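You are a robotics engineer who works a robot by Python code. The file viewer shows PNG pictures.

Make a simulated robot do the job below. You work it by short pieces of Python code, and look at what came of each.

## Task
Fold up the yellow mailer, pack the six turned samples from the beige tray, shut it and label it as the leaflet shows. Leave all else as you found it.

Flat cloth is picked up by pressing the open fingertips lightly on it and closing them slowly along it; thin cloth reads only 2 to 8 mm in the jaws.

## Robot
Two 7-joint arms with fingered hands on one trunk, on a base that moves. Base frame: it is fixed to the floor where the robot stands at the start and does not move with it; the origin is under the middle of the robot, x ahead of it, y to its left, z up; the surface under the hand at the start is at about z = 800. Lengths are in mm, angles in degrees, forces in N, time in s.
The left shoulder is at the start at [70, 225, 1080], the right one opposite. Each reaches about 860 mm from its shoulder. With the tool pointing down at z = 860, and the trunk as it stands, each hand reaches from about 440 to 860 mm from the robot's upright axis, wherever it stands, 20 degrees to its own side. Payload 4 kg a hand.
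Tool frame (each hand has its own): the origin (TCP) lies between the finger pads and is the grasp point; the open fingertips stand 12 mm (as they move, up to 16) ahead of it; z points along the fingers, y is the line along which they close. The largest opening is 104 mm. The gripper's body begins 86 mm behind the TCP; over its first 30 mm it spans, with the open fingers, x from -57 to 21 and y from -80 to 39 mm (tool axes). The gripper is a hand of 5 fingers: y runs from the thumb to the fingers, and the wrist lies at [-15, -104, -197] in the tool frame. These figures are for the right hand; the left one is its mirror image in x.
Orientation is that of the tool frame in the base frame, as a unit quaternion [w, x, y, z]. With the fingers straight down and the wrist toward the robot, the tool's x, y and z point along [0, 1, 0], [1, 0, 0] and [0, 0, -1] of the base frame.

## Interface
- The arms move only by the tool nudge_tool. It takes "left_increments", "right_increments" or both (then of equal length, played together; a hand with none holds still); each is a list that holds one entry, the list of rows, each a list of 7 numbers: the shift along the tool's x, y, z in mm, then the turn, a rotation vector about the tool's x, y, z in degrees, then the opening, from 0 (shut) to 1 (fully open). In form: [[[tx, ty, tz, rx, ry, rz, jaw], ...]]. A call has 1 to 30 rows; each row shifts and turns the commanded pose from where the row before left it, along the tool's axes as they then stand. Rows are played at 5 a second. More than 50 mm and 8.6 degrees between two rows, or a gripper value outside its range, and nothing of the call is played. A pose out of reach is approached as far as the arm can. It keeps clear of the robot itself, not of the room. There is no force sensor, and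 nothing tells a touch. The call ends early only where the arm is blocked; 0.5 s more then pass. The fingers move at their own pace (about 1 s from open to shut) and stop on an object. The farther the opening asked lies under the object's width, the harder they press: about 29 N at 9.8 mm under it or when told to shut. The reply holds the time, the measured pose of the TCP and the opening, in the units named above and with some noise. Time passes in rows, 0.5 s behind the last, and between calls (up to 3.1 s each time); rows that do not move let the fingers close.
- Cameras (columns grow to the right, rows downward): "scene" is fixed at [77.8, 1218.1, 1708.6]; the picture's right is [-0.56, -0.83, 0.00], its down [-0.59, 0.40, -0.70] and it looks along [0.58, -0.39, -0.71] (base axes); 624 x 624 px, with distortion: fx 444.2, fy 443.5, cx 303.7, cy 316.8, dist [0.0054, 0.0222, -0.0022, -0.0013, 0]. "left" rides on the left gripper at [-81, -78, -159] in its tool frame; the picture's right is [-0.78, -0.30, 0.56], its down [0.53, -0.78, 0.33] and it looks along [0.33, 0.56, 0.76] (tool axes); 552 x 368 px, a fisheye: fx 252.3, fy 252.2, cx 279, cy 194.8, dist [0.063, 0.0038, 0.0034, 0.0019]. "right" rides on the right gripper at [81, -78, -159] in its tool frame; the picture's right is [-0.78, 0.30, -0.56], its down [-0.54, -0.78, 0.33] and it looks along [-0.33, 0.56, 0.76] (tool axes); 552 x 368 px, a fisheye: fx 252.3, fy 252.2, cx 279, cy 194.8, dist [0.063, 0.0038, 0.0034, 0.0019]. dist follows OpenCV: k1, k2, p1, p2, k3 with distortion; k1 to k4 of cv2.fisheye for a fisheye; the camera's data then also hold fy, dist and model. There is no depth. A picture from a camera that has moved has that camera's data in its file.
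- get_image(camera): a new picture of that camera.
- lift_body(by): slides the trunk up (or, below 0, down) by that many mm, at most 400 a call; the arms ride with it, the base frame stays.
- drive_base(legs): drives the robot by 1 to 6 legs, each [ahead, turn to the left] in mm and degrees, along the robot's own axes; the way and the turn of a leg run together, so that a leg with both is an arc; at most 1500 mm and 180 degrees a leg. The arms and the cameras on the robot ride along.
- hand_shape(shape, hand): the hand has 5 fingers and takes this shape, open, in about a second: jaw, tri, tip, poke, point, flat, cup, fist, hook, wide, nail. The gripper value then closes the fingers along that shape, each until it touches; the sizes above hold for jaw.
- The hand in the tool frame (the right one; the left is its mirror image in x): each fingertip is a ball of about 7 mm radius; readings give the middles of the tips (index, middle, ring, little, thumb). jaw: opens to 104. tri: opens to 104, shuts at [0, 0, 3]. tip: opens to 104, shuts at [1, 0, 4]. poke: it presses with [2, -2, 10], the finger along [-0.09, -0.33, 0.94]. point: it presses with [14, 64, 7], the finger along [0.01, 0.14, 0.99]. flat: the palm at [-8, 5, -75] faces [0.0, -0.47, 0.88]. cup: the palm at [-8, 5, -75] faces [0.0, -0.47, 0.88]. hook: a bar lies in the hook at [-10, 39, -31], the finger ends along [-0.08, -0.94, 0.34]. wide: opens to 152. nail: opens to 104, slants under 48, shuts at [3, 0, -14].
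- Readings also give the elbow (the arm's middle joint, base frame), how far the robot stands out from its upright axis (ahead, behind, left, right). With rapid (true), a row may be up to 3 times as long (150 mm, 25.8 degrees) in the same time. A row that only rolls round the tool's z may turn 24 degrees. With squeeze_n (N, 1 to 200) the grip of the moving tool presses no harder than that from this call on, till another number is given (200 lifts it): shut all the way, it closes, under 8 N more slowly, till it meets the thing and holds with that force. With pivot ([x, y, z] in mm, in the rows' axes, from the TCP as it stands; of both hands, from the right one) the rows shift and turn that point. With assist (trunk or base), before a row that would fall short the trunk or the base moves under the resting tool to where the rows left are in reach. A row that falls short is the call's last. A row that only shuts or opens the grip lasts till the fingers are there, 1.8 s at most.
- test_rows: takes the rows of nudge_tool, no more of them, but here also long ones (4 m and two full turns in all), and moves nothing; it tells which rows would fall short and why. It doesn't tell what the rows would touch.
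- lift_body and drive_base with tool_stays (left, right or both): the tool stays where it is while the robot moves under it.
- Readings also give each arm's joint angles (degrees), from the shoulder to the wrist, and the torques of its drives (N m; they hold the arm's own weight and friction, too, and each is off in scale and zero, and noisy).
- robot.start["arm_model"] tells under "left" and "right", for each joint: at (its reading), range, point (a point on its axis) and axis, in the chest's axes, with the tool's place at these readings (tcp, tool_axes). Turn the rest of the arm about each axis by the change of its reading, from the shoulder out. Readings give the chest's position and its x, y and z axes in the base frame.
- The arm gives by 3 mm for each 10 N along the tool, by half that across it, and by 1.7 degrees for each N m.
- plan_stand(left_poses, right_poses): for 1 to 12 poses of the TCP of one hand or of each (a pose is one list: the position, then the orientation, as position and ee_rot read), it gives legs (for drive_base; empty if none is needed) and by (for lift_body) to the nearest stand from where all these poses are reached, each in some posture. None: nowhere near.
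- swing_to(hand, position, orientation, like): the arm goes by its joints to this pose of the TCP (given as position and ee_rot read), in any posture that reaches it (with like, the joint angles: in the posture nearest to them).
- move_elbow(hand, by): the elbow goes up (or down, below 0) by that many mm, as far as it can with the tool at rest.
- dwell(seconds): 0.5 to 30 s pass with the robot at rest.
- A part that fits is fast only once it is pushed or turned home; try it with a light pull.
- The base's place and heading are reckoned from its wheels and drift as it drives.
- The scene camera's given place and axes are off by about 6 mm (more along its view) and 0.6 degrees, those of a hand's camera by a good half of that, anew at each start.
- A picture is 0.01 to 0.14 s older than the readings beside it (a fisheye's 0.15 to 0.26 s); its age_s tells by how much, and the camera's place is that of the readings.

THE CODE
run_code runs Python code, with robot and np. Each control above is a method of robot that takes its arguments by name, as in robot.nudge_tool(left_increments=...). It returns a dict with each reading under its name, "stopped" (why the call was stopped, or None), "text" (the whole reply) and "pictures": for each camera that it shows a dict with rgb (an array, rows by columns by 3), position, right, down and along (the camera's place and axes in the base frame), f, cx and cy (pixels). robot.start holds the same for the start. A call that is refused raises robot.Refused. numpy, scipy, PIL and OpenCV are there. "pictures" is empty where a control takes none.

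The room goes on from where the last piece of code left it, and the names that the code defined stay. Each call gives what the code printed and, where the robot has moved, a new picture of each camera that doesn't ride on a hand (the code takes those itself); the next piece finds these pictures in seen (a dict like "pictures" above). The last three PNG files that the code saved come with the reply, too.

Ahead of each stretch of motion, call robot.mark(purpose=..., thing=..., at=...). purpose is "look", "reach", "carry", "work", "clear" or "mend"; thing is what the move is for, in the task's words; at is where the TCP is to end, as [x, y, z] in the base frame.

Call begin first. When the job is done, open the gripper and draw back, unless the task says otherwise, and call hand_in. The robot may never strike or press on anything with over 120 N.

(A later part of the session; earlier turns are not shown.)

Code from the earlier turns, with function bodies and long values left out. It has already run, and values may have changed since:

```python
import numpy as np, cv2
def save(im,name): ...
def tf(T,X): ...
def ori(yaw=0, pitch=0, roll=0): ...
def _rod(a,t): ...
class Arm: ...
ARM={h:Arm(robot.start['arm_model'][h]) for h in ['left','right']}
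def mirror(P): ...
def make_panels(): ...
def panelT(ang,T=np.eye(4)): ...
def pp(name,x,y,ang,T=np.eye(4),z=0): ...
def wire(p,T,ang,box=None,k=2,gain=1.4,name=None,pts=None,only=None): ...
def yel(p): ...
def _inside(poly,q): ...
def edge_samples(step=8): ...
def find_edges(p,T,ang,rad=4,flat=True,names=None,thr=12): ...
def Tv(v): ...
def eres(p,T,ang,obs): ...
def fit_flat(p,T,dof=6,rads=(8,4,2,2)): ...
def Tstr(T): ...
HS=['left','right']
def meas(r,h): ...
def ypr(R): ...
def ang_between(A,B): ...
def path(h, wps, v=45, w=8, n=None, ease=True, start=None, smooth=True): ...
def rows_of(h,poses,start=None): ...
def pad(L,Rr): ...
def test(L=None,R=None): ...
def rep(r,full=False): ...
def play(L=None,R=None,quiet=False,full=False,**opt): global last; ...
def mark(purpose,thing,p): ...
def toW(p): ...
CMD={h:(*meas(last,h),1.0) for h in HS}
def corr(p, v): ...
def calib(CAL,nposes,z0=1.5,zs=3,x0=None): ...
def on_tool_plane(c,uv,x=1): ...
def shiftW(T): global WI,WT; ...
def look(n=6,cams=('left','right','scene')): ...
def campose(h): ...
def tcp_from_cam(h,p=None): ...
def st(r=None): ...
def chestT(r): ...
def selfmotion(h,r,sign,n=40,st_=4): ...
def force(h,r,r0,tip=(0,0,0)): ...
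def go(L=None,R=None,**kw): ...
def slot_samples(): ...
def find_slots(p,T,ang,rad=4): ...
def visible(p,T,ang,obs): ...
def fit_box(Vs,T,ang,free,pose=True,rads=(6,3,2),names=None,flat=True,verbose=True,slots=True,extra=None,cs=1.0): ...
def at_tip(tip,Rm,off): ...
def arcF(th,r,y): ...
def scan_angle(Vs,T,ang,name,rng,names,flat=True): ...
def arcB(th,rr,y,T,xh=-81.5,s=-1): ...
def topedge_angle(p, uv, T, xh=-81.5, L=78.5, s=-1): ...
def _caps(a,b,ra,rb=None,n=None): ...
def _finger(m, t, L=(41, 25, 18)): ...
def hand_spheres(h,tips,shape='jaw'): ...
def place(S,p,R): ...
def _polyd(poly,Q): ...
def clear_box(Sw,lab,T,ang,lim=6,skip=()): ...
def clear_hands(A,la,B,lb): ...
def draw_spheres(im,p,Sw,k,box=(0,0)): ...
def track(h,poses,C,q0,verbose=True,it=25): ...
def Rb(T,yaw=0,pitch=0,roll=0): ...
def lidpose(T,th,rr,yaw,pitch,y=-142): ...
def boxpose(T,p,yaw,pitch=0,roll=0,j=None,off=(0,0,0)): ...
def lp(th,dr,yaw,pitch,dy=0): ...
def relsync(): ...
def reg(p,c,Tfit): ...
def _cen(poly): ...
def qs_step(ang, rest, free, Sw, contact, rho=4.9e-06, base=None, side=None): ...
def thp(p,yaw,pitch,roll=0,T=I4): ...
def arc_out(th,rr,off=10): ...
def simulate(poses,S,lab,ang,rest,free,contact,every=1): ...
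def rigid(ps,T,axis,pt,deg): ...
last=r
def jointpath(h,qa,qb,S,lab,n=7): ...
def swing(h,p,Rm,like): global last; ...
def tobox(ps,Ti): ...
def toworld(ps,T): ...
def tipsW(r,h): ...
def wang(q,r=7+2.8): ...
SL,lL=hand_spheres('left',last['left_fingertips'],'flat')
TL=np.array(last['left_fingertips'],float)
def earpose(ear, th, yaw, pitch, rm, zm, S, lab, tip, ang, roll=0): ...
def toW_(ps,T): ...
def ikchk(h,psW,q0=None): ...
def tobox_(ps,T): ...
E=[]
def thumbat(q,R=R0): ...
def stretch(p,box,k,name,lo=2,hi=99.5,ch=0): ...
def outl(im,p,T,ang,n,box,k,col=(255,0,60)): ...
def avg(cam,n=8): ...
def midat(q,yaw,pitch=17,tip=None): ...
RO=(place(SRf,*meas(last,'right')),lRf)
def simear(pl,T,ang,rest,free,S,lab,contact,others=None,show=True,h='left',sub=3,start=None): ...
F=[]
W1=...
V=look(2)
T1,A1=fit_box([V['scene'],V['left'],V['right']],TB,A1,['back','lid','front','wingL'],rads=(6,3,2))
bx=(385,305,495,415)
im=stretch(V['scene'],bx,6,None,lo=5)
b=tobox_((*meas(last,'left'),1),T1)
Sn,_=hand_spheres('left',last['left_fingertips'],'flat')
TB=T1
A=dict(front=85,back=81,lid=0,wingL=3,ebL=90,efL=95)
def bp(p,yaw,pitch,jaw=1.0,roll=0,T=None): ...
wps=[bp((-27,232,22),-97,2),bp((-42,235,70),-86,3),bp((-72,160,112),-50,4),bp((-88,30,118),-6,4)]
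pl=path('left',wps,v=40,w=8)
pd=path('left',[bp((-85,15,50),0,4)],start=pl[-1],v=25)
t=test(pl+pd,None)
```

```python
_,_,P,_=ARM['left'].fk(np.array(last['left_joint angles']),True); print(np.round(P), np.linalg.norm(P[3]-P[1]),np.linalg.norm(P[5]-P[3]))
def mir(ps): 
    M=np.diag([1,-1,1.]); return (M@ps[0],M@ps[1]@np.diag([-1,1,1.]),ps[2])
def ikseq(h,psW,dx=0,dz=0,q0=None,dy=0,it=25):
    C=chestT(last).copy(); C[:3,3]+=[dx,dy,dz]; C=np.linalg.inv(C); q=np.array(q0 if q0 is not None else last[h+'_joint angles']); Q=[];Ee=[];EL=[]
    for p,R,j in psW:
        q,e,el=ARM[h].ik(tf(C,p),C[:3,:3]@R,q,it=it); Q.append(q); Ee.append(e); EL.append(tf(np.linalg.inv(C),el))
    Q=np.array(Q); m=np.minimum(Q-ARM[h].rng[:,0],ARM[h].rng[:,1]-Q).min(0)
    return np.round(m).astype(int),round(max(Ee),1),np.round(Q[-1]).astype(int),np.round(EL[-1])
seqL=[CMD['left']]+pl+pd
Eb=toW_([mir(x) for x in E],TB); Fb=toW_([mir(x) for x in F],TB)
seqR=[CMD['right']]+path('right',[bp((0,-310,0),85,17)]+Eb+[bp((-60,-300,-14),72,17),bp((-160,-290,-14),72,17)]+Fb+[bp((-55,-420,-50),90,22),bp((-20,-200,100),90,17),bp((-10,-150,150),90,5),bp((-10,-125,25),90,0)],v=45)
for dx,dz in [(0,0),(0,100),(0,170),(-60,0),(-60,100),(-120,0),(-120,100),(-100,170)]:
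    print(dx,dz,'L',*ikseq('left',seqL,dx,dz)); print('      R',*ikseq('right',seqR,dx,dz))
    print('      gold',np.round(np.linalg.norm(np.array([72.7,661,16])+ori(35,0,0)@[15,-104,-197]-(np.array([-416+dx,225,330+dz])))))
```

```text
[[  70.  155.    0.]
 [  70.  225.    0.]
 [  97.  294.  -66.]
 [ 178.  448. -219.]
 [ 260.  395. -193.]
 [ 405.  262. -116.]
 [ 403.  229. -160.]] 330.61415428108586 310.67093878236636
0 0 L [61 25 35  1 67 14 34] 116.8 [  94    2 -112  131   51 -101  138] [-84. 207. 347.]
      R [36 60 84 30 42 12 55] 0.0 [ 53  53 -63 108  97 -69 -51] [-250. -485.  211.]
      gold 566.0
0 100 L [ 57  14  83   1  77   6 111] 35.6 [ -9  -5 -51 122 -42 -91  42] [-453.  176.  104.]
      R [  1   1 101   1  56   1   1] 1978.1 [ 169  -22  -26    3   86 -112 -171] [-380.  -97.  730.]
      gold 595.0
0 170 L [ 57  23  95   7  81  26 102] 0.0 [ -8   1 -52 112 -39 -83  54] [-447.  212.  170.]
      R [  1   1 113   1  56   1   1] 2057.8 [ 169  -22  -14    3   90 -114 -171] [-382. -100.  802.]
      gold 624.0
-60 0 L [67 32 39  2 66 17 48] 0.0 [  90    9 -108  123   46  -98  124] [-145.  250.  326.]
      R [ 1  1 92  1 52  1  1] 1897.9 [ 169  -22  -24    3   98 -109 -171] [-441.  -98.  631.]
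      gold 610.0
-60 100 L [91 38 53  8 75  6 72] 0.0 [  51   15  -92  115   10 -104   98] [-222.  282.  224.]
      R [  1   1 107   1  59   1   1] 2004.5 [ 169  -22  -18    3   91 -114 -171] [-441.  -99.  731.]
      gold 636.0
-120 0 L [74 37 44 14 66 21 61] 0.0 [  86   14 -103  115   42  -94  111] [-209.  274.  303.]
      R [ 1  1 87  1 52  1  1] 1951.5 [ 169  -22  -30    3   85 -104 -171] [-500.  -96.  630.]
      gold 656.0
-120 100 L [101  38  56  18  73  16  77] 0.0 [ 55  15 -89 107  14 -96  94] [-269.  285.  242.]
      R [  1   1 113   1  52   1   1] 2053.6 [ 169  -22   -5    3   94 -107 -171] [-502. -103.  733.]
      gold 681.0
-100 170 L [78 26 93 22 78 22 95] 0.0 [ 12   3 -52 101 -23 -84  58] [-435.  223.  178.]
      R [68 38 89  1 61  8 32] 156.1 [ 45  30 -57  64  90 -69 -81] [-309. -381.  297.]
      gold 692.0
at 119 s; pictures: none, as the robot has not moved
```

```python
def testq(L,R=None):
    (L,R),n=pad(L,R); kw={}; st_=max(1,int(np.ceil(n/30)))
    for h,X in zip(HS,(L,R)):
        if X: kw[h+'_increments']=[rows_of(h,X[::-1][::st_][::-1])]
    t=robot.test_rows(**kw)['text']; ok='every row is in reach' in t
    print('OK' if ok else t.split('\nleft fingertips')[0].split('\nright fingertips')[0]); return ok
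for name,w in dict(
  a=[bp((-27,232,22),-97,2),bp((-22,232,70),-90,3),bp((-5,160,108),-68,4),bp((-15,70,110),-38,4),bp((-55,20,108),-12,4),bp((-80,15,85),-2,4),bp((-85,15,50),0,4)],
  b=[bp((-27,232,22),-97,2),bp((-22,232,70),-92,3),bp((-10,140,108),-80,4),bp((-15,40,110),-50,4),bp((-55,10,108),-18,4),bp((-80,15,85),-2,4),bp((-85,15,50),0,4)],
  ).items():
    pl=path('left',w,v=40,w=8); print(name,len(pl),*ikseq('left',pl)); testq(pl)
    for x in ikchk('left',pl)[::2]: print('   ',x)
```

```text
a 17 [68 25 35  7 67 14 34] 0.0 [  94    2 -112  131   51 -101  138] [-85. 207. 348.]
OK
    ([29, 57, -39, 120, 90, -73, -48], np.float64(0.0))
    ([35, 67, -41, 123, 98, -67, -43], np.float64(0.0))
    ([44, 65, -46, 128, 89, -63, -19], np.float64(0.0))
    ([56, 58, -58, 133, 69, -64, 14], np.float64(0.0))
    ([67, 48, -72, 137, 51, -72, 45], np.float64(0.0))
    ([80, 36, -87, 136, 43, -82, 75], np.float64(0.0))
    ([96, 20, -102, 135, 48, -90, 107], np.float64(0.0))
    ([103, 4, -109, 133, 57, -96, 135], np.float64(0.0))
    ([94, 2, -112, 131, 51, -101, 138], np.float64(0.0))
b 18 [68 25 35 10 66 14 34] 0.0 [  94    2 -112  131   51 -101  138] [-85. 207. 348.]
OK
    ([29, 57, -39, 120, 90, -73, -48], np.float64(0.0))
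    ([35, 67, -41, 122, 99, -68, -45], np.float64(0.0))
    ([49, 60, -49, 126, 91, -66, -23], np.float64(0.0))
    ([60, 51, -62, 130, 73, -64, 7], np.float64(0.0))
    ([69, 41, -74, 132, 54, -69, 39], np.float64(0.0))
    ([79, 32, -85, 133, 45, -78, 67], np.float64(0.0))
    ([92, 21, -98, 134, 45, -87, 96], np.float64(0.0))
    ([102, 9, -106, 134, 53, -93, 123], np.float64(0.0))
    ([98, 2, -111, 132, 54, -99, 138], np.float64(0.0))
at 119 s; pictures: scene
```

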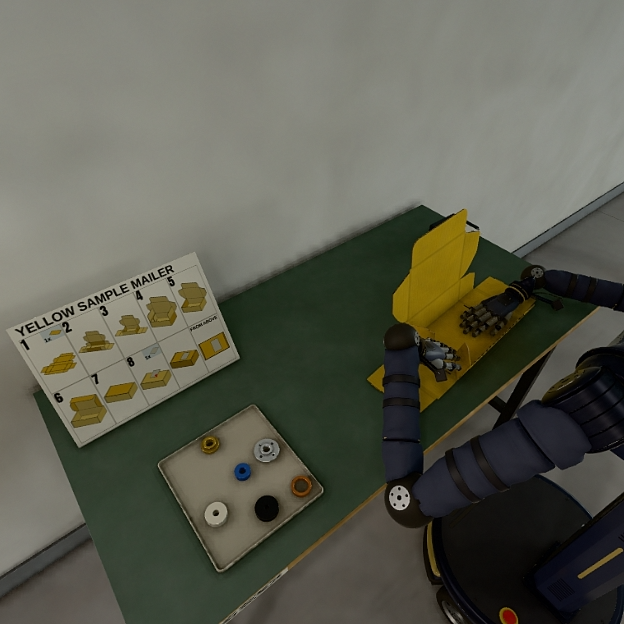

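```python
w=[bp((-27,232,22),-97,2),bp((-24,232,70),-92,3),bp((-15,140,106),-80,4),bp((-24,40,110),-50,4),bp((-58,13,110),-18,4),bp((-82,15,106),-1,4)]
pl=path('left',w,v=38,w=8); print(len(pl))
simear(pl,TB,dict(A,efL=140,ebL=110),dict(front=86,ebL=90,efL=95),['efL','ebL'],SL,lL,['efL','ebL'],RO)
if testq(pl):
    mark('reach','yellow mailer: front wall (to hold it)',tf(TB,[-85,15,50]))
    r=play(pl,None)
    if not r['stopped']:
        last=robot.hand_shape(shape='tri',hand='left'); rep(last,True)
V=look(2)
T1,A1=fit_box([V['scene'],V['left'],V['right']],TB,A,['back','lid','front','wingL'],rads=(6,3,2))
wire(V['scene'],T1,A1,(330,200,560,430),4,name='a.png')
wire(V['left'],T1,A1,name='c.png');
```

```text
17
0 [-28. 210.  14.] {'efL': 123, 'ebL': 97} [('efL', 'middle'), ('ebL', 'little')] {} (123, 'middle', 'middle')
1 [-27. 232.  22.] {'efL': 100, 'ebL': 90} [('efL', 'middle')] {} (146, 'middle', 'middle')
2 [-25. 232.  61.] {'efL': 95, 'ebL': 90} [] {} (160, 'middle', 'middle')
3 [-21. 220.  84.] {'efL': 95, 'ebL': 90} [] {} (163, 'middle', 'middle')
4 [-16. 179.  99.] {'efL': 95, 'ebL': 90} [] {} (145, 'middle', 'middle')
5 [-15. 139. 106.] {'efL': 95, 'ebL': 90} [] {} (131, 'middle', 'middle')
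6 [-18. 108. 108.] {'efL': 95, 'ebL': 90} [] {} (124, 'index', 'middle')
7 [-21.  78. 109.] {'efL': 95, 'ebL': 90} [] {} (114, 'middle', 'little')
8 [-23.  53. 110.] {'efL': 95, 'ebL': 90} [] {} (103, 'index', 'little')
9 [-24.  38. 110.] {'efL': 95, 'ebL': 90} [] {} (99, 'index', 'little')
10 [-29.  28. 110.] {'efL': 95, 'ebL': 90} [] {} (98, 'index', 'little')
11 [-38.  19. 110.] {'efL': 95, 'ebL': 90} [] {} (98, 'index', 'little')
12 [-49.  14. 110.] {'efL': 95, 'ebL': 90} [] {} (101, 'index', 'little')
13 [-59.  13. 110.] {'efL': 95, 'ebL': 90} [] {} (106, 'index', 'little')
14 [-69.  14. 109.] {'efL': 95, 'ebL': 90} [] {} (112, 'index', 'little')
15 [-78.  15. 107.] {'efL': 95, 'ebL': 90} [] {} (118, 'index', 'little')
16 [-82.  15. 106.] {'efL': 95, 'ebL': 90} [] {} (119, 'index', 'middle')
OK
t=123.2 stopped=None
 l p=[-139.8  -30.1  110.9] dev=[-1.2 -0.1  3.4] ypr=[ 4.  4. -0.] dang=0.1 w=0.2 el=[-83. 235. 301.] q=[  86.    7.  -94.  133.   51. -115.  124.]
 r p=[ -72.  -149.5  -56.8] dev=[ 2.2  3.1 17.4] ypr=[86.2 26.3 -0.5] dang=4.4 w=0.4 el=[-355. -454.   96.] q=[ 13.  45. -29.  99. 106. -62. -78.]
t=124.1 stopped=None
 l p=[-139.   -30.2  108. ] dev=[-0.4 -0.2  0.5] ypr=[ 3.9  4.2 -0.1] dang=0.3 w=97.0 el=[-84. 233. 302.] q=[  86.    7.  -94.  133.   51. -115.  124.]
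    tips [[-8.9, 59.2, 2.2], [9.5, 59.9, 2.8], [25.4, -6.9, -48.4], [38.3, -7.8, -54.8], [-6.9, -52.4, 3.8]] tq [14.1, -0.11, 5.82, 1.66, -0.49, -0.5, 0.03]
 r p=[ -72.4 -149.8  -57. ] dev=[ 1.8  2.8 17.2] ypr=[86.  26.3 -0.6] dang=4.4 w=96.0 el=[-358. -452.   96.] q=[ 13.  45. -29.  99. 106. -62. -78.]
    tips [[12.2, 95.8, -24.6], [-10.9, 106.0, -20.6], [-33.4, 99.2, -24.1], [-55.7, 75.2, -36.9], [36.7, 58.6, -47.6]] tq [-1.09, 14.0, -1.06, -2.85, -3.68, -0.5, -0.2]
([-56.0, -37.2, 1.5], [5.08, 0.0, 0.0]) {'front': 80.9, 'back': 80.4, 'lid': 0.7, 'wingL': 1.8, 'ebL': 90.0, 'efL': 95.0} [158, 93, 68] 0.19 [[-0.0, 0.0, -0.0], [0.6, 0.2, -1.0], [0.6, 0.7, 0.3]]
at 124 s; pictures: scene, a.png, c.png
```

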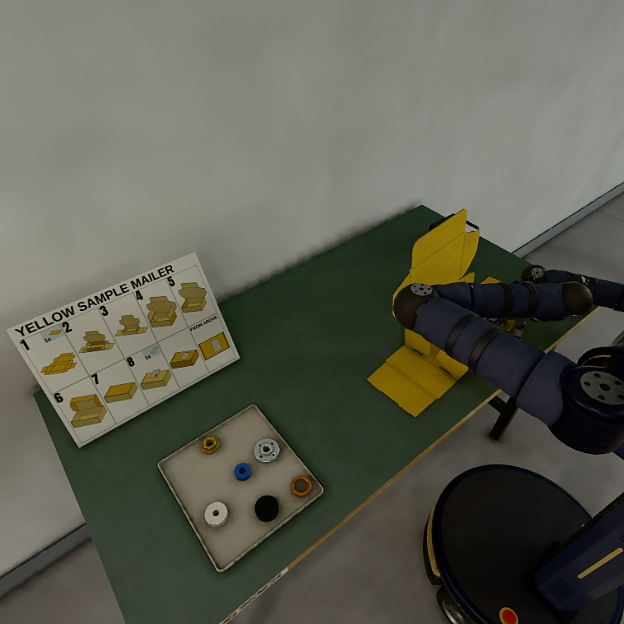

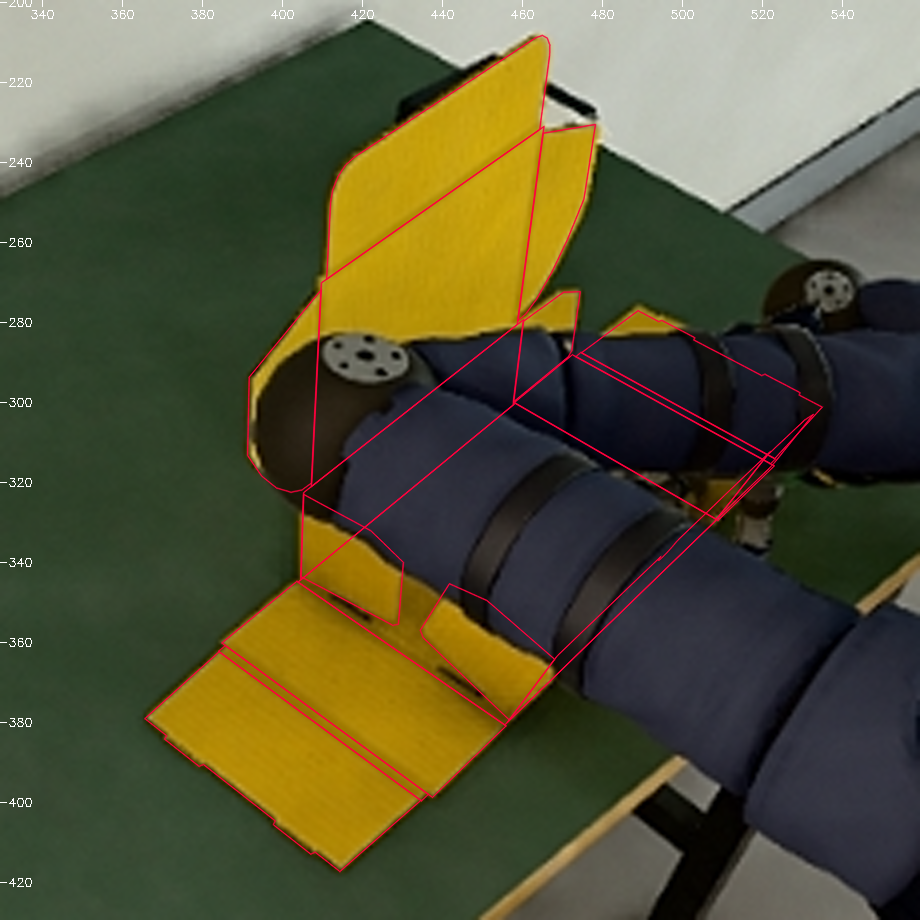

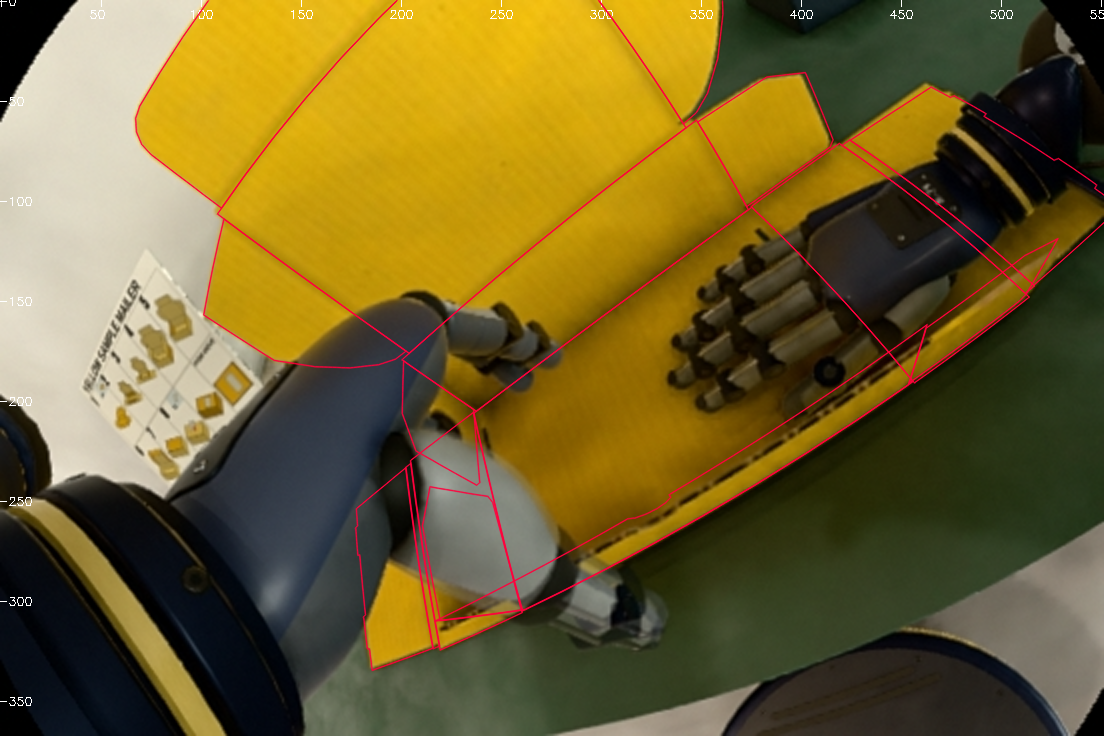

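```python
TB=T1; BI=np.linalg.inv(TB)
pl=path('left',[bp((-84,20,78),0,3,0.7),bp((-83,22,60),0,1,0.45)],v=16,w=8); print(len(pl))
pl+= [bp((-83,22,60),0,1,0.0)]
if testq(pl):
    mark('reach','yellow mailer: front wall (to hold it)',pl[-1][0])
    r0=play(pl,None,squeeze_n=20,full=True)
V=look(2)
A1=dict(A,front=89)
T1,A1=fit_box([V['scene'],V['left'],V['right']],TB,A1,['back','lid','front','wingL'],rads=(6,3,2))
wire(V['right'],T1,A1,name='b.png')
wire(V['left'],T1,A1,name='c.png');
print(np.round(tf(BI,tipsW(last,'left')),1))
```

```text
5
OK
t=128.6 stopped=None
 l p=[-142.1  -23.1   61.9] dev=[-1.5 -0.5  0.4] ypr=[5.2 1.2 0.1] dang=0.3 w=0.0 el=[-82. 236. 322.] q=[  90.    7. -105.  132.   52. -105.  131.]
    tips [[-9.4, 3.9, 4.4], [11.4, 5.1, 3.4], [23.4, -6.6, -63.5], [36.3, -7.1, -68.1], [0.1, -7.8, 2.8]] tq [14.75, -0.87, 7.01, 1.93, -0.85, -0.56, 0.1]
 r p=[ -72.1 -149.8  -57.1] dev=[ 2.1  2.7 17.1] ypr=[85.9 26.2 -0.5] dang=4.3 w=96.0 el=[-356. -456.   93.] q=[ 13.  45. -29. 100. 106. -62. -77.]
    tips [[12.2, 95.8, -24.6], [-10.9, 106.0, -20.6], [-33.0, 97.9, -25.3], [-55.7, 75.2, -36.9], [34.4, 58.0, -46.9]] tq [-1.08, 13.46, -1.07, -2.9, -3.66, -0.53, -0.2]
([-55.6, -36.5, 1.5], [5.15, 0.0, 0.0]) {'front': 85.2, 'back': 80.8, 'lid': 0.2, 'wingL': 1.3, 'ebL': 90.0, 'efL': 95.0} [182, 64, 62] 0.21 [[-0.1, 0.1, -0.0], [0.2, 0.5, -0.1], [1.5, 0.7, -2.3]]
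[[-80.5  12.3  56.1]
 [-79.4  33.1  57.1]
 [-92.6  44.9 123.8]
 [-93.2  57.8 128.4]
 [-92.3  21.7  57.4]]
at 129 s; pictures: scene, b.png, c.png
```

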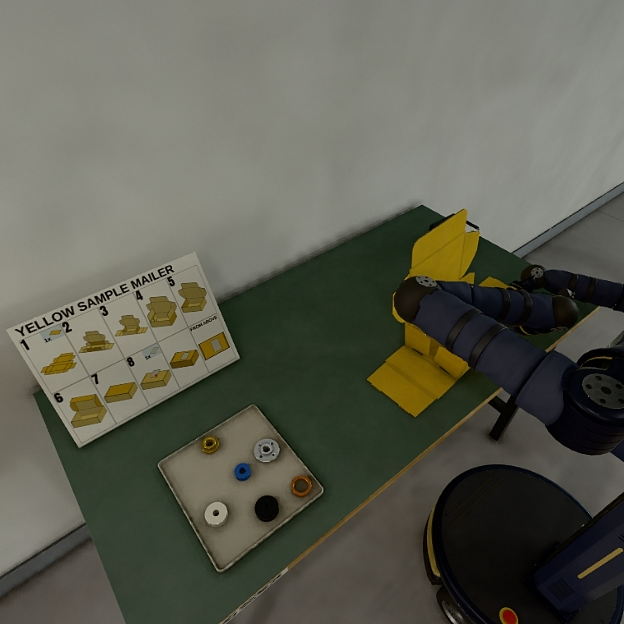

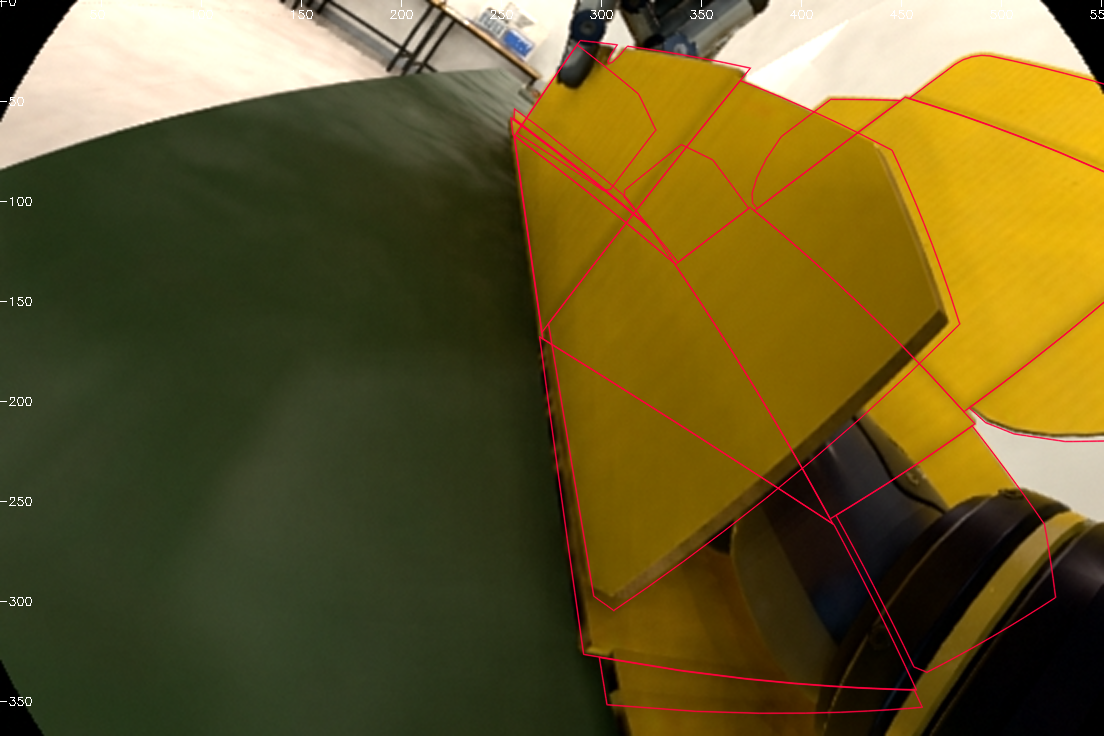

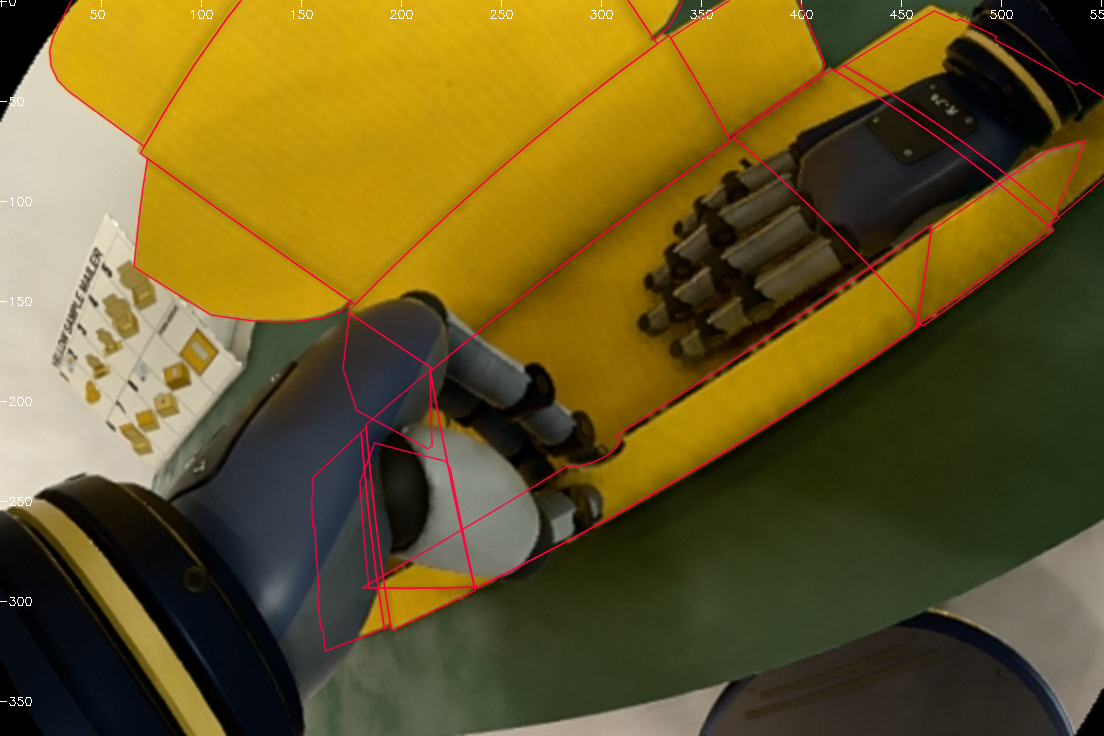

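```python
TB=T1; BI=np.linalg.inv(TB); A=dict(front=88,back=80.7,lid=0.2,wingL=2,ebL=90,efL=95)
TR=TL*[-1,1,1]; SRf,lRf=hand_spheres('right',TR,'flat')
SLt,lLt=hand_spheres('left',last['left_fingertips'],'tri'); LO=(place(SLt,*meas(last,'left')),lLt)
def midR(q,yaw,pitch=17): return midat(q,yaw,pitch,TR[1])
E=[]
for th,yaw,rm in [(0,88,42),(20,88,42),(40,86,41),(60,84,42),(80,81,50),(100,77,55),(120,73,58),(143,68,60)]:
    ps,c,a=earpose('ebR',th,yaw,17,rm,25,SRf,lRf,TR[1],A); E.append(ps); print(th,np.round(ps[0]),np.round(ps[0]+ps[1]@TR[1]),c)
print(np.round(tf(BI,tipsW(last,'right'))), ypr(BI[:3,:3]@CMD['right'][1]))
W0=[midR((-4,-36,20),81,20),midR((10,-130,28),80),midR((40,-215,28),78),midR((90,-230,27),78),midR((128,-212,26),82),midR((134,-178,25),87)]
pr=path('right',toW_(W0+E,TB),v=26,w=6); print(len(pr))
print(simear(pr,TB,A,dict(back=81),['back','ebR'],SRf,lRf,['back','ebR'],LO,h='right',start=(*meas(last,'right'),1)))
print(*ikseq('right',pr)); testq(None,pr)
```

```text
0 [ 107. -264.  -25.] [ 122. -168.   25.] ('index', 76, 36)
20 [  82. -270.  -25.] [  97. -175.   25.] ('index', 60, 22)
40 [  57. -266.  -25.] [  75. -171.   25.] ('index', 64, 18)
60 [  34. -252.  -25.] [  56. -159.   25.] ('index', 66, 15)
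80 [  12. -237.  -25.] [  39. -145.   25.] ('middle', 49, 18)
100 [  -2. -217.  -25.] [  30. -127.   25.] ('middle', 54, 16)
120 [  -8. -194.  -25.] [  31. -106.   25.] ('middle', 57, 16)
143 [  -7. -171.  -25.] [ 40. -86.  25.] ('ring', 37, 22)
[[-27. -35.   6.]
 [ -3. -28.   7.]
 [ 18. -41.   8.]
 [ 36. -70.   8.]
 [-56. -75.   9.]] [80.7 22.   0. ]
24
0 [ -29. -115.  -65.] {'back': 79, 'ebR': 0} [] {'palm-base': 6, 'thumb-base': -9, 'thenar-base': -9, 'middle-base': -8, 'index-base': -8, 'little-base': -7, 'ring-base': -8, 'palm-sideR': 6, 'thumb-sideR': -3, 'thenar-sideR': -9, 'thumb-table': -8, 'thenar-table': -8, 'middle-table': -14, 'index-table': -16, 'little-table': -8, 'ring-table': -12} (83, 'index', 'index')
1 [ -29. -120.  -44.] {'back': 79, 'ebR': 0} [] {'middle-base': 5, 'index-base': 3, 'middle-table': 6, 'index-table': 4} (73, 'index', 'index')
2 [ -30. -131.  -32.] {'back': 79, 'ebR': 0} [] {} (74, 'index', 'index')
3 [ -29. -152.  -27.] {'back': 79, 'ebR': 0} [] {} (89, 'index', 'index')
4 [ -25. -179.  -24.] {'back': 79, 'ebR': 0} [] {} (112, 'index', 'index')
5 [ -21. -208.  -22.] {'back': 79, 'ebR': 0} [] {} (139, 'index', 'index')
6 [ -16. -234.  -22.] {'back': 79, 'ebR': 0} [] {} (164, 'index', 'index')
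7 [ -10. -262.  -22.] {'back': 79, 'ebR': 0} [] {} (192, 'index', 'index')
8 [  -3. -288.  -22.] {'back': 79, 'ebR': 0} [] {} (219, 'index', 'index')
9 [   8. -305.  -22.] {'back': 79, 'ebR': 0} [] {} (239, 'index', 'index')
10 [  28. -314.  -22.] {'back': 79, 'ebR': 0} [] {} (255, 'index', 'index')
11 [  55. -321.  -23.] {'back': 79, 'ebR': 0} [] {} (272, 'index', 'index')
12 [  81. -318.  -23.] {'back': 79, 'ebR': 0} [] {} (282, 'index', 'index')
13 [ 103. -306.  -24.] {'back': 79, 'ebR': 0} [] {} (282, 'index', 'index')
14 [ 115. -283.  -25.] {'back': 79, 'ebR': 0} [] {} (270, 'index', 'index')
15 [ 107. -264.  -25.] {'back': 79, 'ebR': 0} [('ebR', 'index')] {} (249, 'index', 'index')
16 [  83. -270.  -25.] {'back': 81, 'ebR': 18} [('ebR', 'index')] {} (239, 'index', 'index')
17 [  59. -266.  -25.] {'back': 81, 'ebR': 38} [('ebR', 'index')] {} (223, 'index', 'index')
18 [  37. -254.  -25.] {'back': 80, 'ebR': 58} [('ebR', 'index')] {} (203, 'index', 'index')
19 [  16. -240.  -25.] {'back': 80, 'ebR': 76} [('ebR', 'middle')] {} (183, 'index', 'index')
20 [  -0. -222.  -25.] {'back': 79, 'ebR': 96} [('ebR', 'middle')] {} (162, 'index', 'index')
21 [  -8. -198.  -25.] {'back': 78, 'ebR': 116} [('ebR', 'middle')] {} (142, 'index', 'index')
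22 [  -8. -179.  -25.] {'back': 76, 'ebR': 132} [('ebR', 'middle')] {} (132, 'index', 'index')
23 [  -7. -171.  -25.] {'back': 73, 'ebR': 139} [('ebR', 'ring')] {} (127, 'thumb', 'index')
({'front': 88, 'back': np.float64(73.21660057247436), 'lid': 0.2, 'wingL': 2, 'ebL': 90, 'efL': 95, 'ebR': np.float64(139.40322921271004)}, {'back': 81, 'ebR': np.float64(94.92258337016804)})
[ 78  60 106  38  53  23  75] 0.0 [ 12  52 -23 106  96 -60 -58] [-364. -483.  124.]
OK
at 129 s; pictures: scene
```

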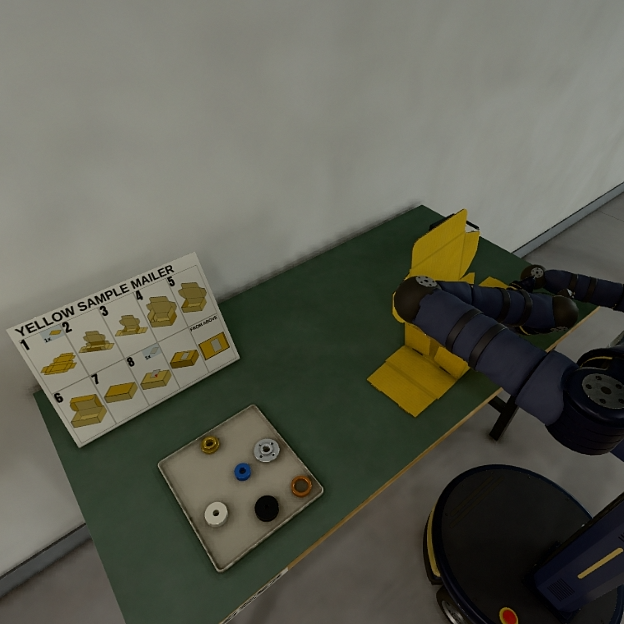

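```python
E=[]
for th,yaw,rm,zm in [(0,88,42,28),(20,88,42,30),(40,86,41,33),(60,84,42,36),(80,81,50,37),(100,77,55,36),(120,73,58,33),(141,68,60,27)]:
    ps,c,a=earpose('ebR',th,yaw,17,rm,zm,SRf,lRf,TR[1],A); E.append(ps); print(th,np.round(ps[0]),np.round(ps[0]+ps[1]@TR[1]),c)
W0=[midR((-4,-36,20),81,20),midR((10,-130,28),80),midR((40,-215,29),78),midR((90,-230,29),78),midR((128,-212,28),82),midR((134,-178,28),87)]
pl=[(CMD['left'][0]+TB[:3,:3]@np.array([3,0,-5.5])*t,CMD['left'][1],0.0) for t in (0.5,1)]
pr=path('right',toW_(W0,TB),v=28,w=6); pr=[CMD['right']]+pr; print(len(pr))
if testq(pl,pr):
    mark('reach','yellow mailer: back right ear',pr[-1][0])
    r=play(pl,pr,full=True)
V=look(2)
T1,A1=fit_box([V['scene'],V['left'],V['right']],TB,A,['back','lid','front','wingR','ebR'],rads=(6,3,2))
wire(V['right'],T1,A1,name='b.png')
wire(V['left'],T1,A1,name='c.png');
print(force('left',r,r0,np.zeros(3)))
```

```text
0 [ 107. -264.  -22.] [ 122. -168.   28.] ('index', 76, 39)
20 [  83. -270.  -20.] [  98. -175.   30.] ('index', 60, 27)
40 [  58. -266.  -17.] [  76. -171.   33.] ('index', 64, 26)
60 [  36. -252.  -14.] [  58. -159.   36.] ('index', 66, 26)
80 [  14. -237.  -13.] [  41. -145.   37.] ('middle', 49, 30)
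100 [  -1. -217.  -14.] [  32. -127.   36.] ('middle', 54, 28)
120 [  -7. -194.  -17.] [  32. -106.   33.] ('middle', 57, 25)
141 [  -7. -172.  -23.] [ 39. -88.  27.] ('ring', 36, 24)
16
OK
t=132.8 stopped=None
 l p=[-137.8  -23.6   61.5] dev=[-0.2 -1.3  5.5] ypr=[ 5.2  1.1 -0. ] dang=0.1 w=0.0 el=[-86. 238. 323.] q=[  90.    7. -106.  131.   51. -104.  131.]
    tips [[-6.5, 4.3, 4.8], [11.4, 5.1, 3.4], [25.1, -3.8, -64.8], [36.8, -5.8, -71.0], [1.4, -7.9, 2.6]] tq [11.9, 0.62, 3.67, 1.33, 0.04, -0.15, 0.0]
 r p=[  82.8 -297.7  -21.1] dev=[-3.  -0.1 -0.7] ypr=[92.  17.1  0.1] dang=0.2 w=0.1 el=[-203. -413.  162.] q=[ 50.  35. -33.  47. 101. -94. -96.]
    tips [[12.2, 95.8, -24.6], [-10.9, 106.0, -20.6], [-33.2, 98.1, -24.1], [-55.7, 75.2, -36.9], [40.2, 56.0, -47.6]] tq [10.79, 7.4, 4.65, 2.63, 0.73, -0.23, 0.03]
([-54.4, -37.0, 1.5], [5.32, 0.0, 0.0]) {'front': 87.7, 'back': 80.2, 'lid': 1.2, 'wingL': 2.0, 'ebL': 90.0, 'efL': 95.0, 'wingR': 4.7, 'ebR': 1.0} [174, 102, 89] 0.19 [[-0.1, 0.0, 0.0], [0.3, -1.0, 0.5], [-2.5, 0.5, -0.4]]
[-1.6 -0.9 11.6]
at 133 s; pictures: scene, b.png, c.png
```

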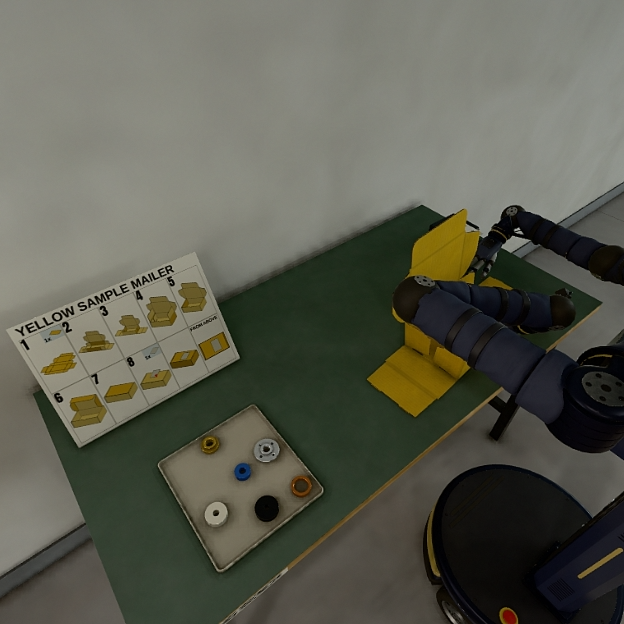

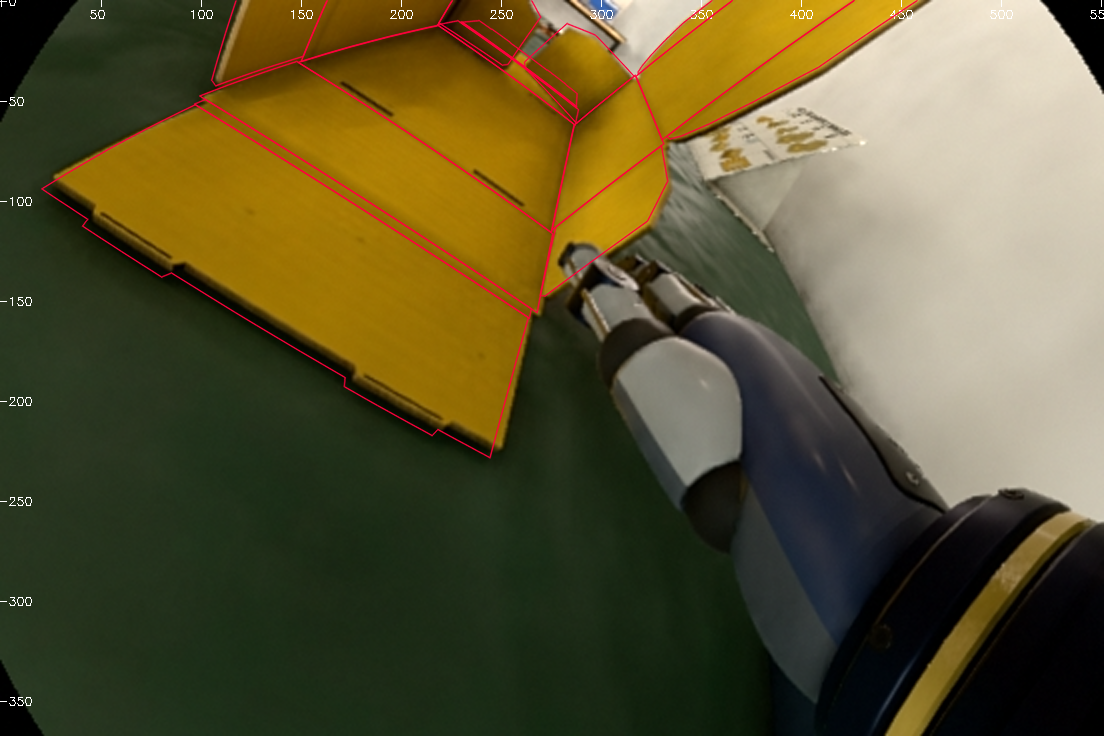

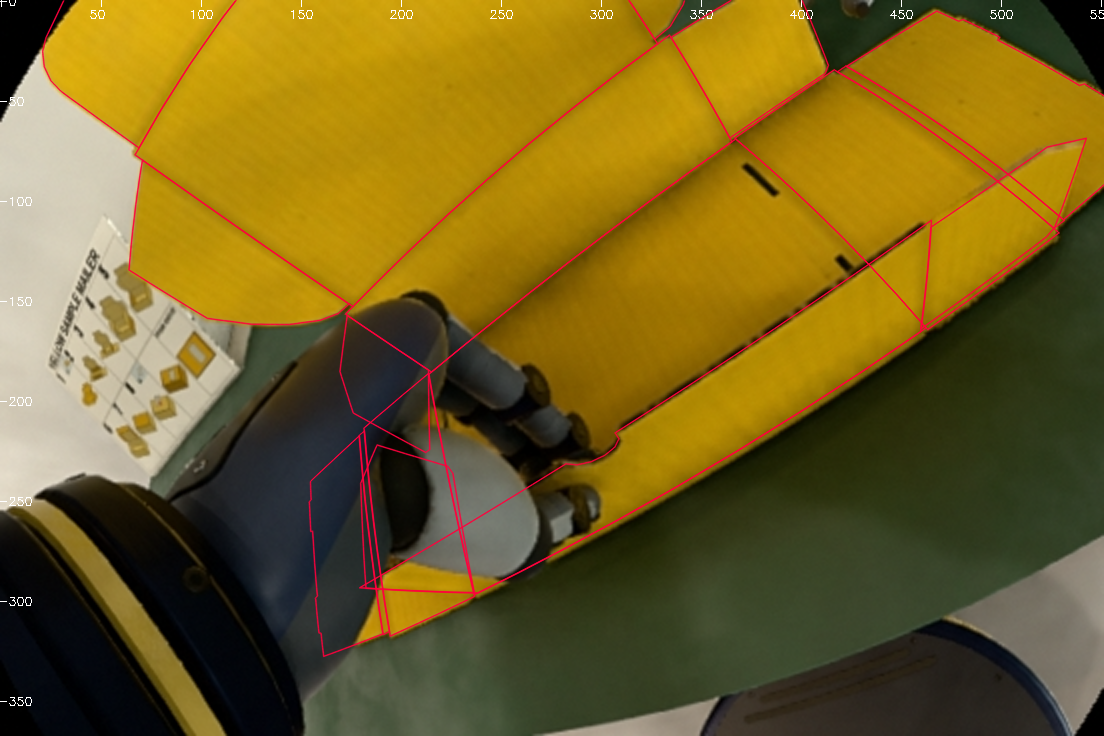

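```python
TB=T1; BI=np.linalg.inv(TB); A.update(front=87.7,back=80.7,wingR=3)
pr=path('right',toW_(E,TB),v=20,w=6); print(len(pr))
if testq(None,pr):
    mark('work','yellow mailer: back right ear',pr[-1][0])
    r=play(None,pr)
V=look(2)
A1=dict(A,ebR=137)
T1,A1=fit_box([V['scene'],V['left'],V['right']],TB,A1,['back','lid','front','wingR'],rads=(6,3,2))
wire(V['right'],T1,A1,name='b.png')
wire(V['left'],T1,A1,name='c.png');
b=tobox_((*meas(last,'right'),1),T1); Sn,_=hand_spheres('right',last['right_fingertips'],'flat')
print(qs_step(dict(A1,ebR=135),dict(ebR=85),['ebR'],place(Sn,b[0],b[1]),['ebR']))
```

```text
12
OK
t=135.6 stopped=None
 l p=[-138.   -23.4   60.5] dev=[-0.4 -1.1  4.5] ypr=[5.2 1.2 0.1] dang=0.3 w=0.0 el=[-86. 238. 323.] q=[  90.    7. -106.  131.   51. -104.  131.]
 r p=[ -47.8 -207.8  -20.1] dev=[-2.1  0.9  1.3] ypr=[73.1 17.2  0.1] dang=0.3 w=0.1 el=[-363. -492.  137.] q=[ 14.  54. -26. 106.  99. -57. -59.]
([-55.0, -36.2, 1.5], [5.12, 0.0, 0.0]) {'front': 88.0, 'back': 79.8, 'lid': 1.2, 'wingL': 2.0, 'ebL': 90.0, 'efL': 95.0, 'wingR': 5.4, 'ebR': 137.0} [161, 75, 74] 0.23 [[-0.1, 0.1, 0.0], [-0.2, -1.8, 1.0], [-1.1, 2.0, -2.1]]
({'front': np.float64(87.95066588683837), 'back': np.float64(79.8455916000746), 'lid': np.float64(1.239765233221805), 'wingL': 2, 'ebL': 90, 'efL': 95, 'wingR': np.float64(5.412449938041645), 'ebR': np.float64(139.80786539391048)}, {'ebR': np.float64(95.24629231512839)}, [('ebR', np.float64(-0.46216047497916257), 87)])
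at 136 s; pictures: scene, b.png, c.png
```

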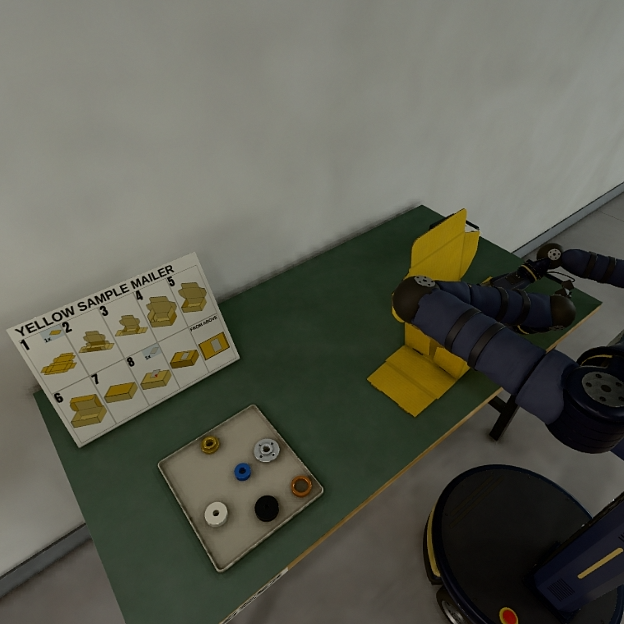

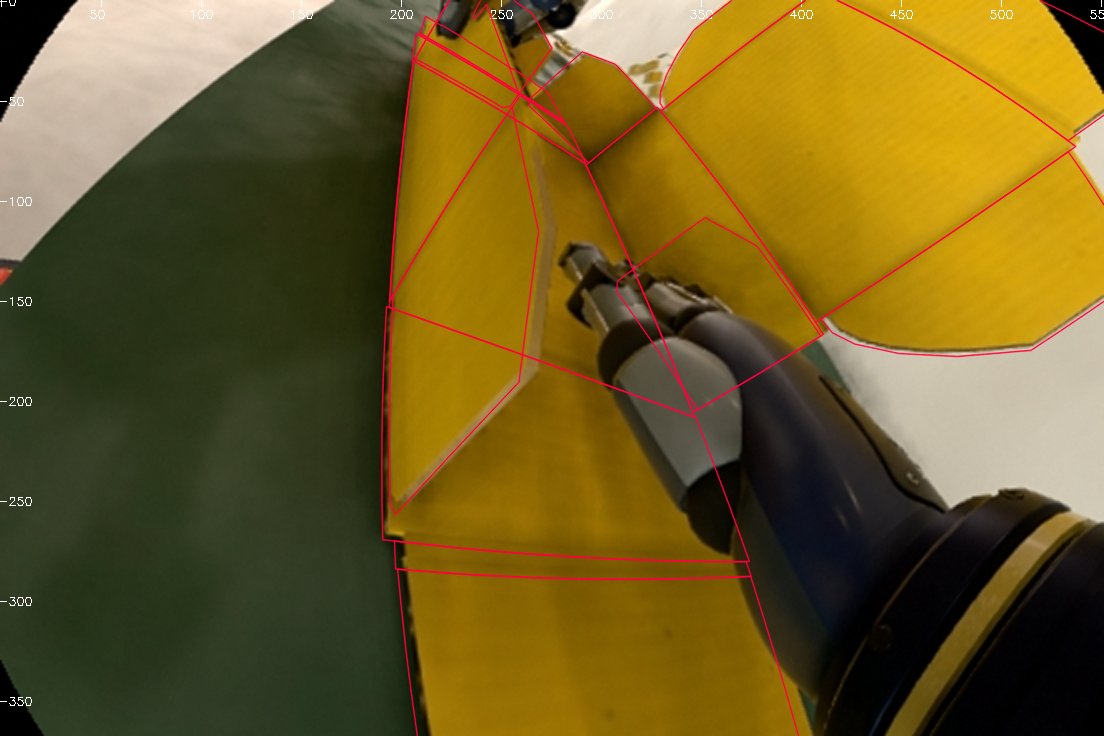

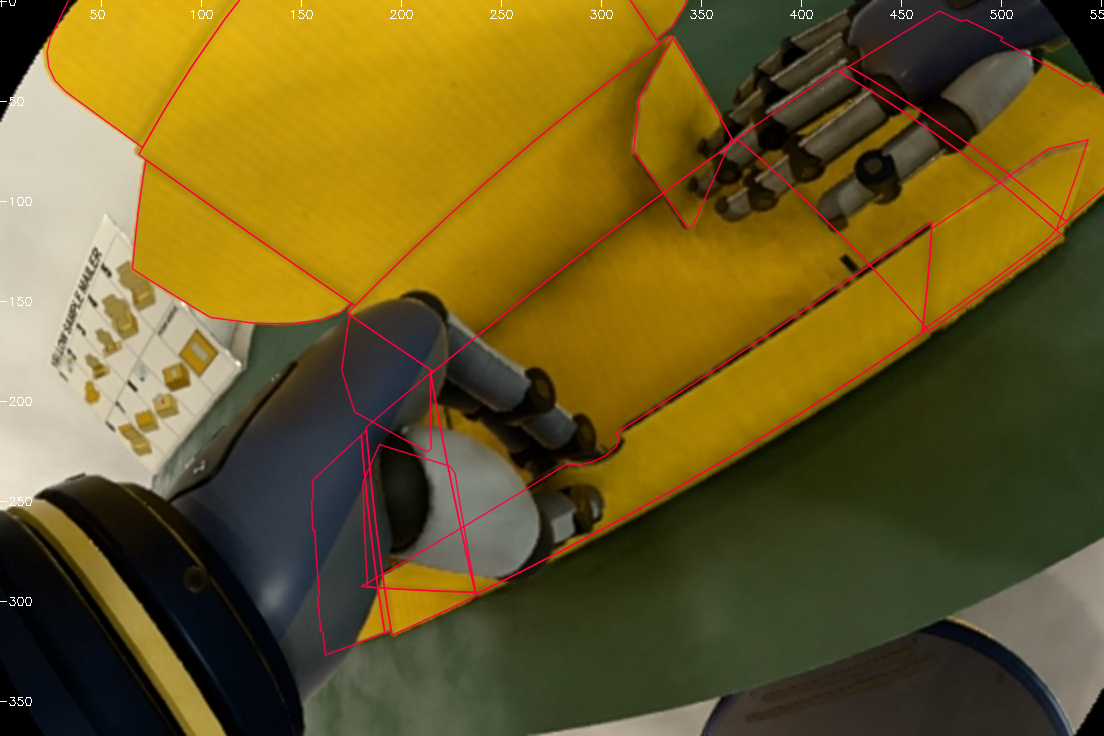

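```python
TB=T1; BI=np.linalg.inv(TB); A.update(front=88,back=80.5,wingR=4,ebR=92)
F=[]
for th,yaw,pitch,rm in [(0,72,17,48),(20,73,17,44),(40,76,16,44),(60,80,14,49),(80,84,11,53),(100,89,8,55),(120,94,4,56),(140,98,1,60)]:
    ps,c,a=earpose('efR',th,yaw,pitch,rm,33,SRf,lRf,TR[1],A); F.append(ps)
    print(th,np.round(ps[0]),c,clear_box(place(SRf,ps[0],ps[1]),lRf,np.eye(4),a,lim=12,skip=('efR',)))
W1=[midR((22,-125,32),70),midR((-15,-195,35),72),midR((-65,-226,36),74),midR((-112,-219,35),74),midR((-123,-190,34),73)]
pr=path('right',toW_(W1+F,TB),v=23,w=6); print(len(pr))
LO=(place(SLt,*meas(last,'left')),lLt)
print(simear(pr,TB,dict(A,ebR=137),dict(ebR=92),['efR','ebR'],SRf,lRf,['efR','ebR'],LO,h='right'))
ok=testq(None,pr)
```

```text
0 [-150. -262.  -17.] ('ring', 64, 35) {}
20 [-126. -263.  -17.] ('ring', 64, 34) {}
40 [-100. -260.  -15.] ('ring', 67, 34) {}
60 [ -74. -254.  -12.] ('middle', 49, 32) {}
80 [ -54. -244.   -7.] ('middle', 53, 31) {}
100 [ -40. -228.   -1.] ('middle', 55, 31) {'ring-ebR': 10}
120 [ -34. -212.    6.] ('middle', 56, 31) {'little-ebR': 1, 'ring-ebR': 10}
140 [ -29. -197.   11.] ('index', 35, 34) {'little-ebR': -1}
22
0 [  -9. -180.  -22.] {'efR': 0, 'ebR': 132} [('ebR', 'middle')] {} (129, 'index', 'index')
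1 [ -15. -195.  -20.] {'efR': 0, 'ebR': 116} [('ebR', 'middle')] {} (136, 'index', 'index')
2 [ -23. -215.  -18.] {'efR': 0, 'ebR': 96} [('ebR', 'middle')] {} (148, 'index', 'index')
3 [ -32. -236.  -17.] {'efR': 0, 'ebR': 93} [] {} (163, 'index', 'index')
4 [ -41. -257.  -16.] {'efR': 0, 'ebR': 93} [] {} (180, 'index', 'index')
5 [ -51. -276.  -15.] {'efR': 0, 'ebR': 93} [] {} (195, 'index', 'index')
6 [ -64. -293.  -15.] {'efR': 0, 'ebR': 93} [] {} (209, 'index', 'index')
7 [ -83. -308.  -14.] {'efR': 0, 'ebR': 93} [] {} (220, 'middle', 'index')
8 [-103. -315.  -14.] {'efR': 0, 'ebR': 93} [] {} (224, 'middle', 'index')
9 [-126. -312.  -14.] {'efR': 0, 'ebR': 93} [] {} (221, 'middle', 'index')
10 [-147. -308.  -15.] {'efR': 0, 'ebR': 93} [] {} (219, 'middle', 'index')
11 [-160. -293.  -15.] {'efR': 0, 'ebR': 93} [] {} (206, 'middle', 'index')
12 [-159. -269.  -16.] {'efR': 0, 'ebR': 93} [] {} (184, 'middle', 'index')
13 [-141. -262.  -17.] {'efR': 8, 'ebR': 93} [('efR', 'ring')] {} (174, 'middle', 'index')
14 [-118. -263.  -17.] {'efR': 26, 'ebR': 93} [('efR', 'ring')] {} (172, 'middle', 'index')
15 [ -96. -260.  -15.] {'efR': 43, 'ebR': 93} [('efR', 'ring')] {} (167, 'middle', 'index')
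16 [ -75. -254.  -12.] {'efR': 58, 'ebR': 93} [('efR', 'middle')] {} (161, 'middle', 'index')
17 [ -56. -245.   -7.] {'efR': 78, 'ebR': 93} [('efR', 'middle')] {} (151, 'middle', 'index')
18 [ -41. -230.   -2.] {'efR': 98, 'ebR': 93} [('efR', 'middle')] {} (136, 'middle', 'index')
19 [ -35. -215.    4.] {'efR': 116, 'ebR': 93} [('efR', 'middle')] {} (119, 'middle', 'index')
20 [ -31. -203.    9.] {'efR': 132, 'ebR': 101} [('efR', 'index'), ('ebR', 'little')] {} (106, 'middle', 'index')
21 [ -29. -197.   11.] {'efR': 140, 'ebR': 107} [('efR', 'index'), ('ebR', 'little')] {} (99, 'middle', 'index')
({'front': 88, 'back': 80.5, 'lid': 0.2, 'wingL': 2, 'ebL': 90, 'efL': 95, 'wingR': 4, 'ebR': np.float64(106.62464664757378), 'efR': np.float64(139.59953034834433)}, {'ebR': np.float64(93.13845660678457), 'efR': np.float64(95.07962427867547)})
OK
at 136 s; pictures: scene
```

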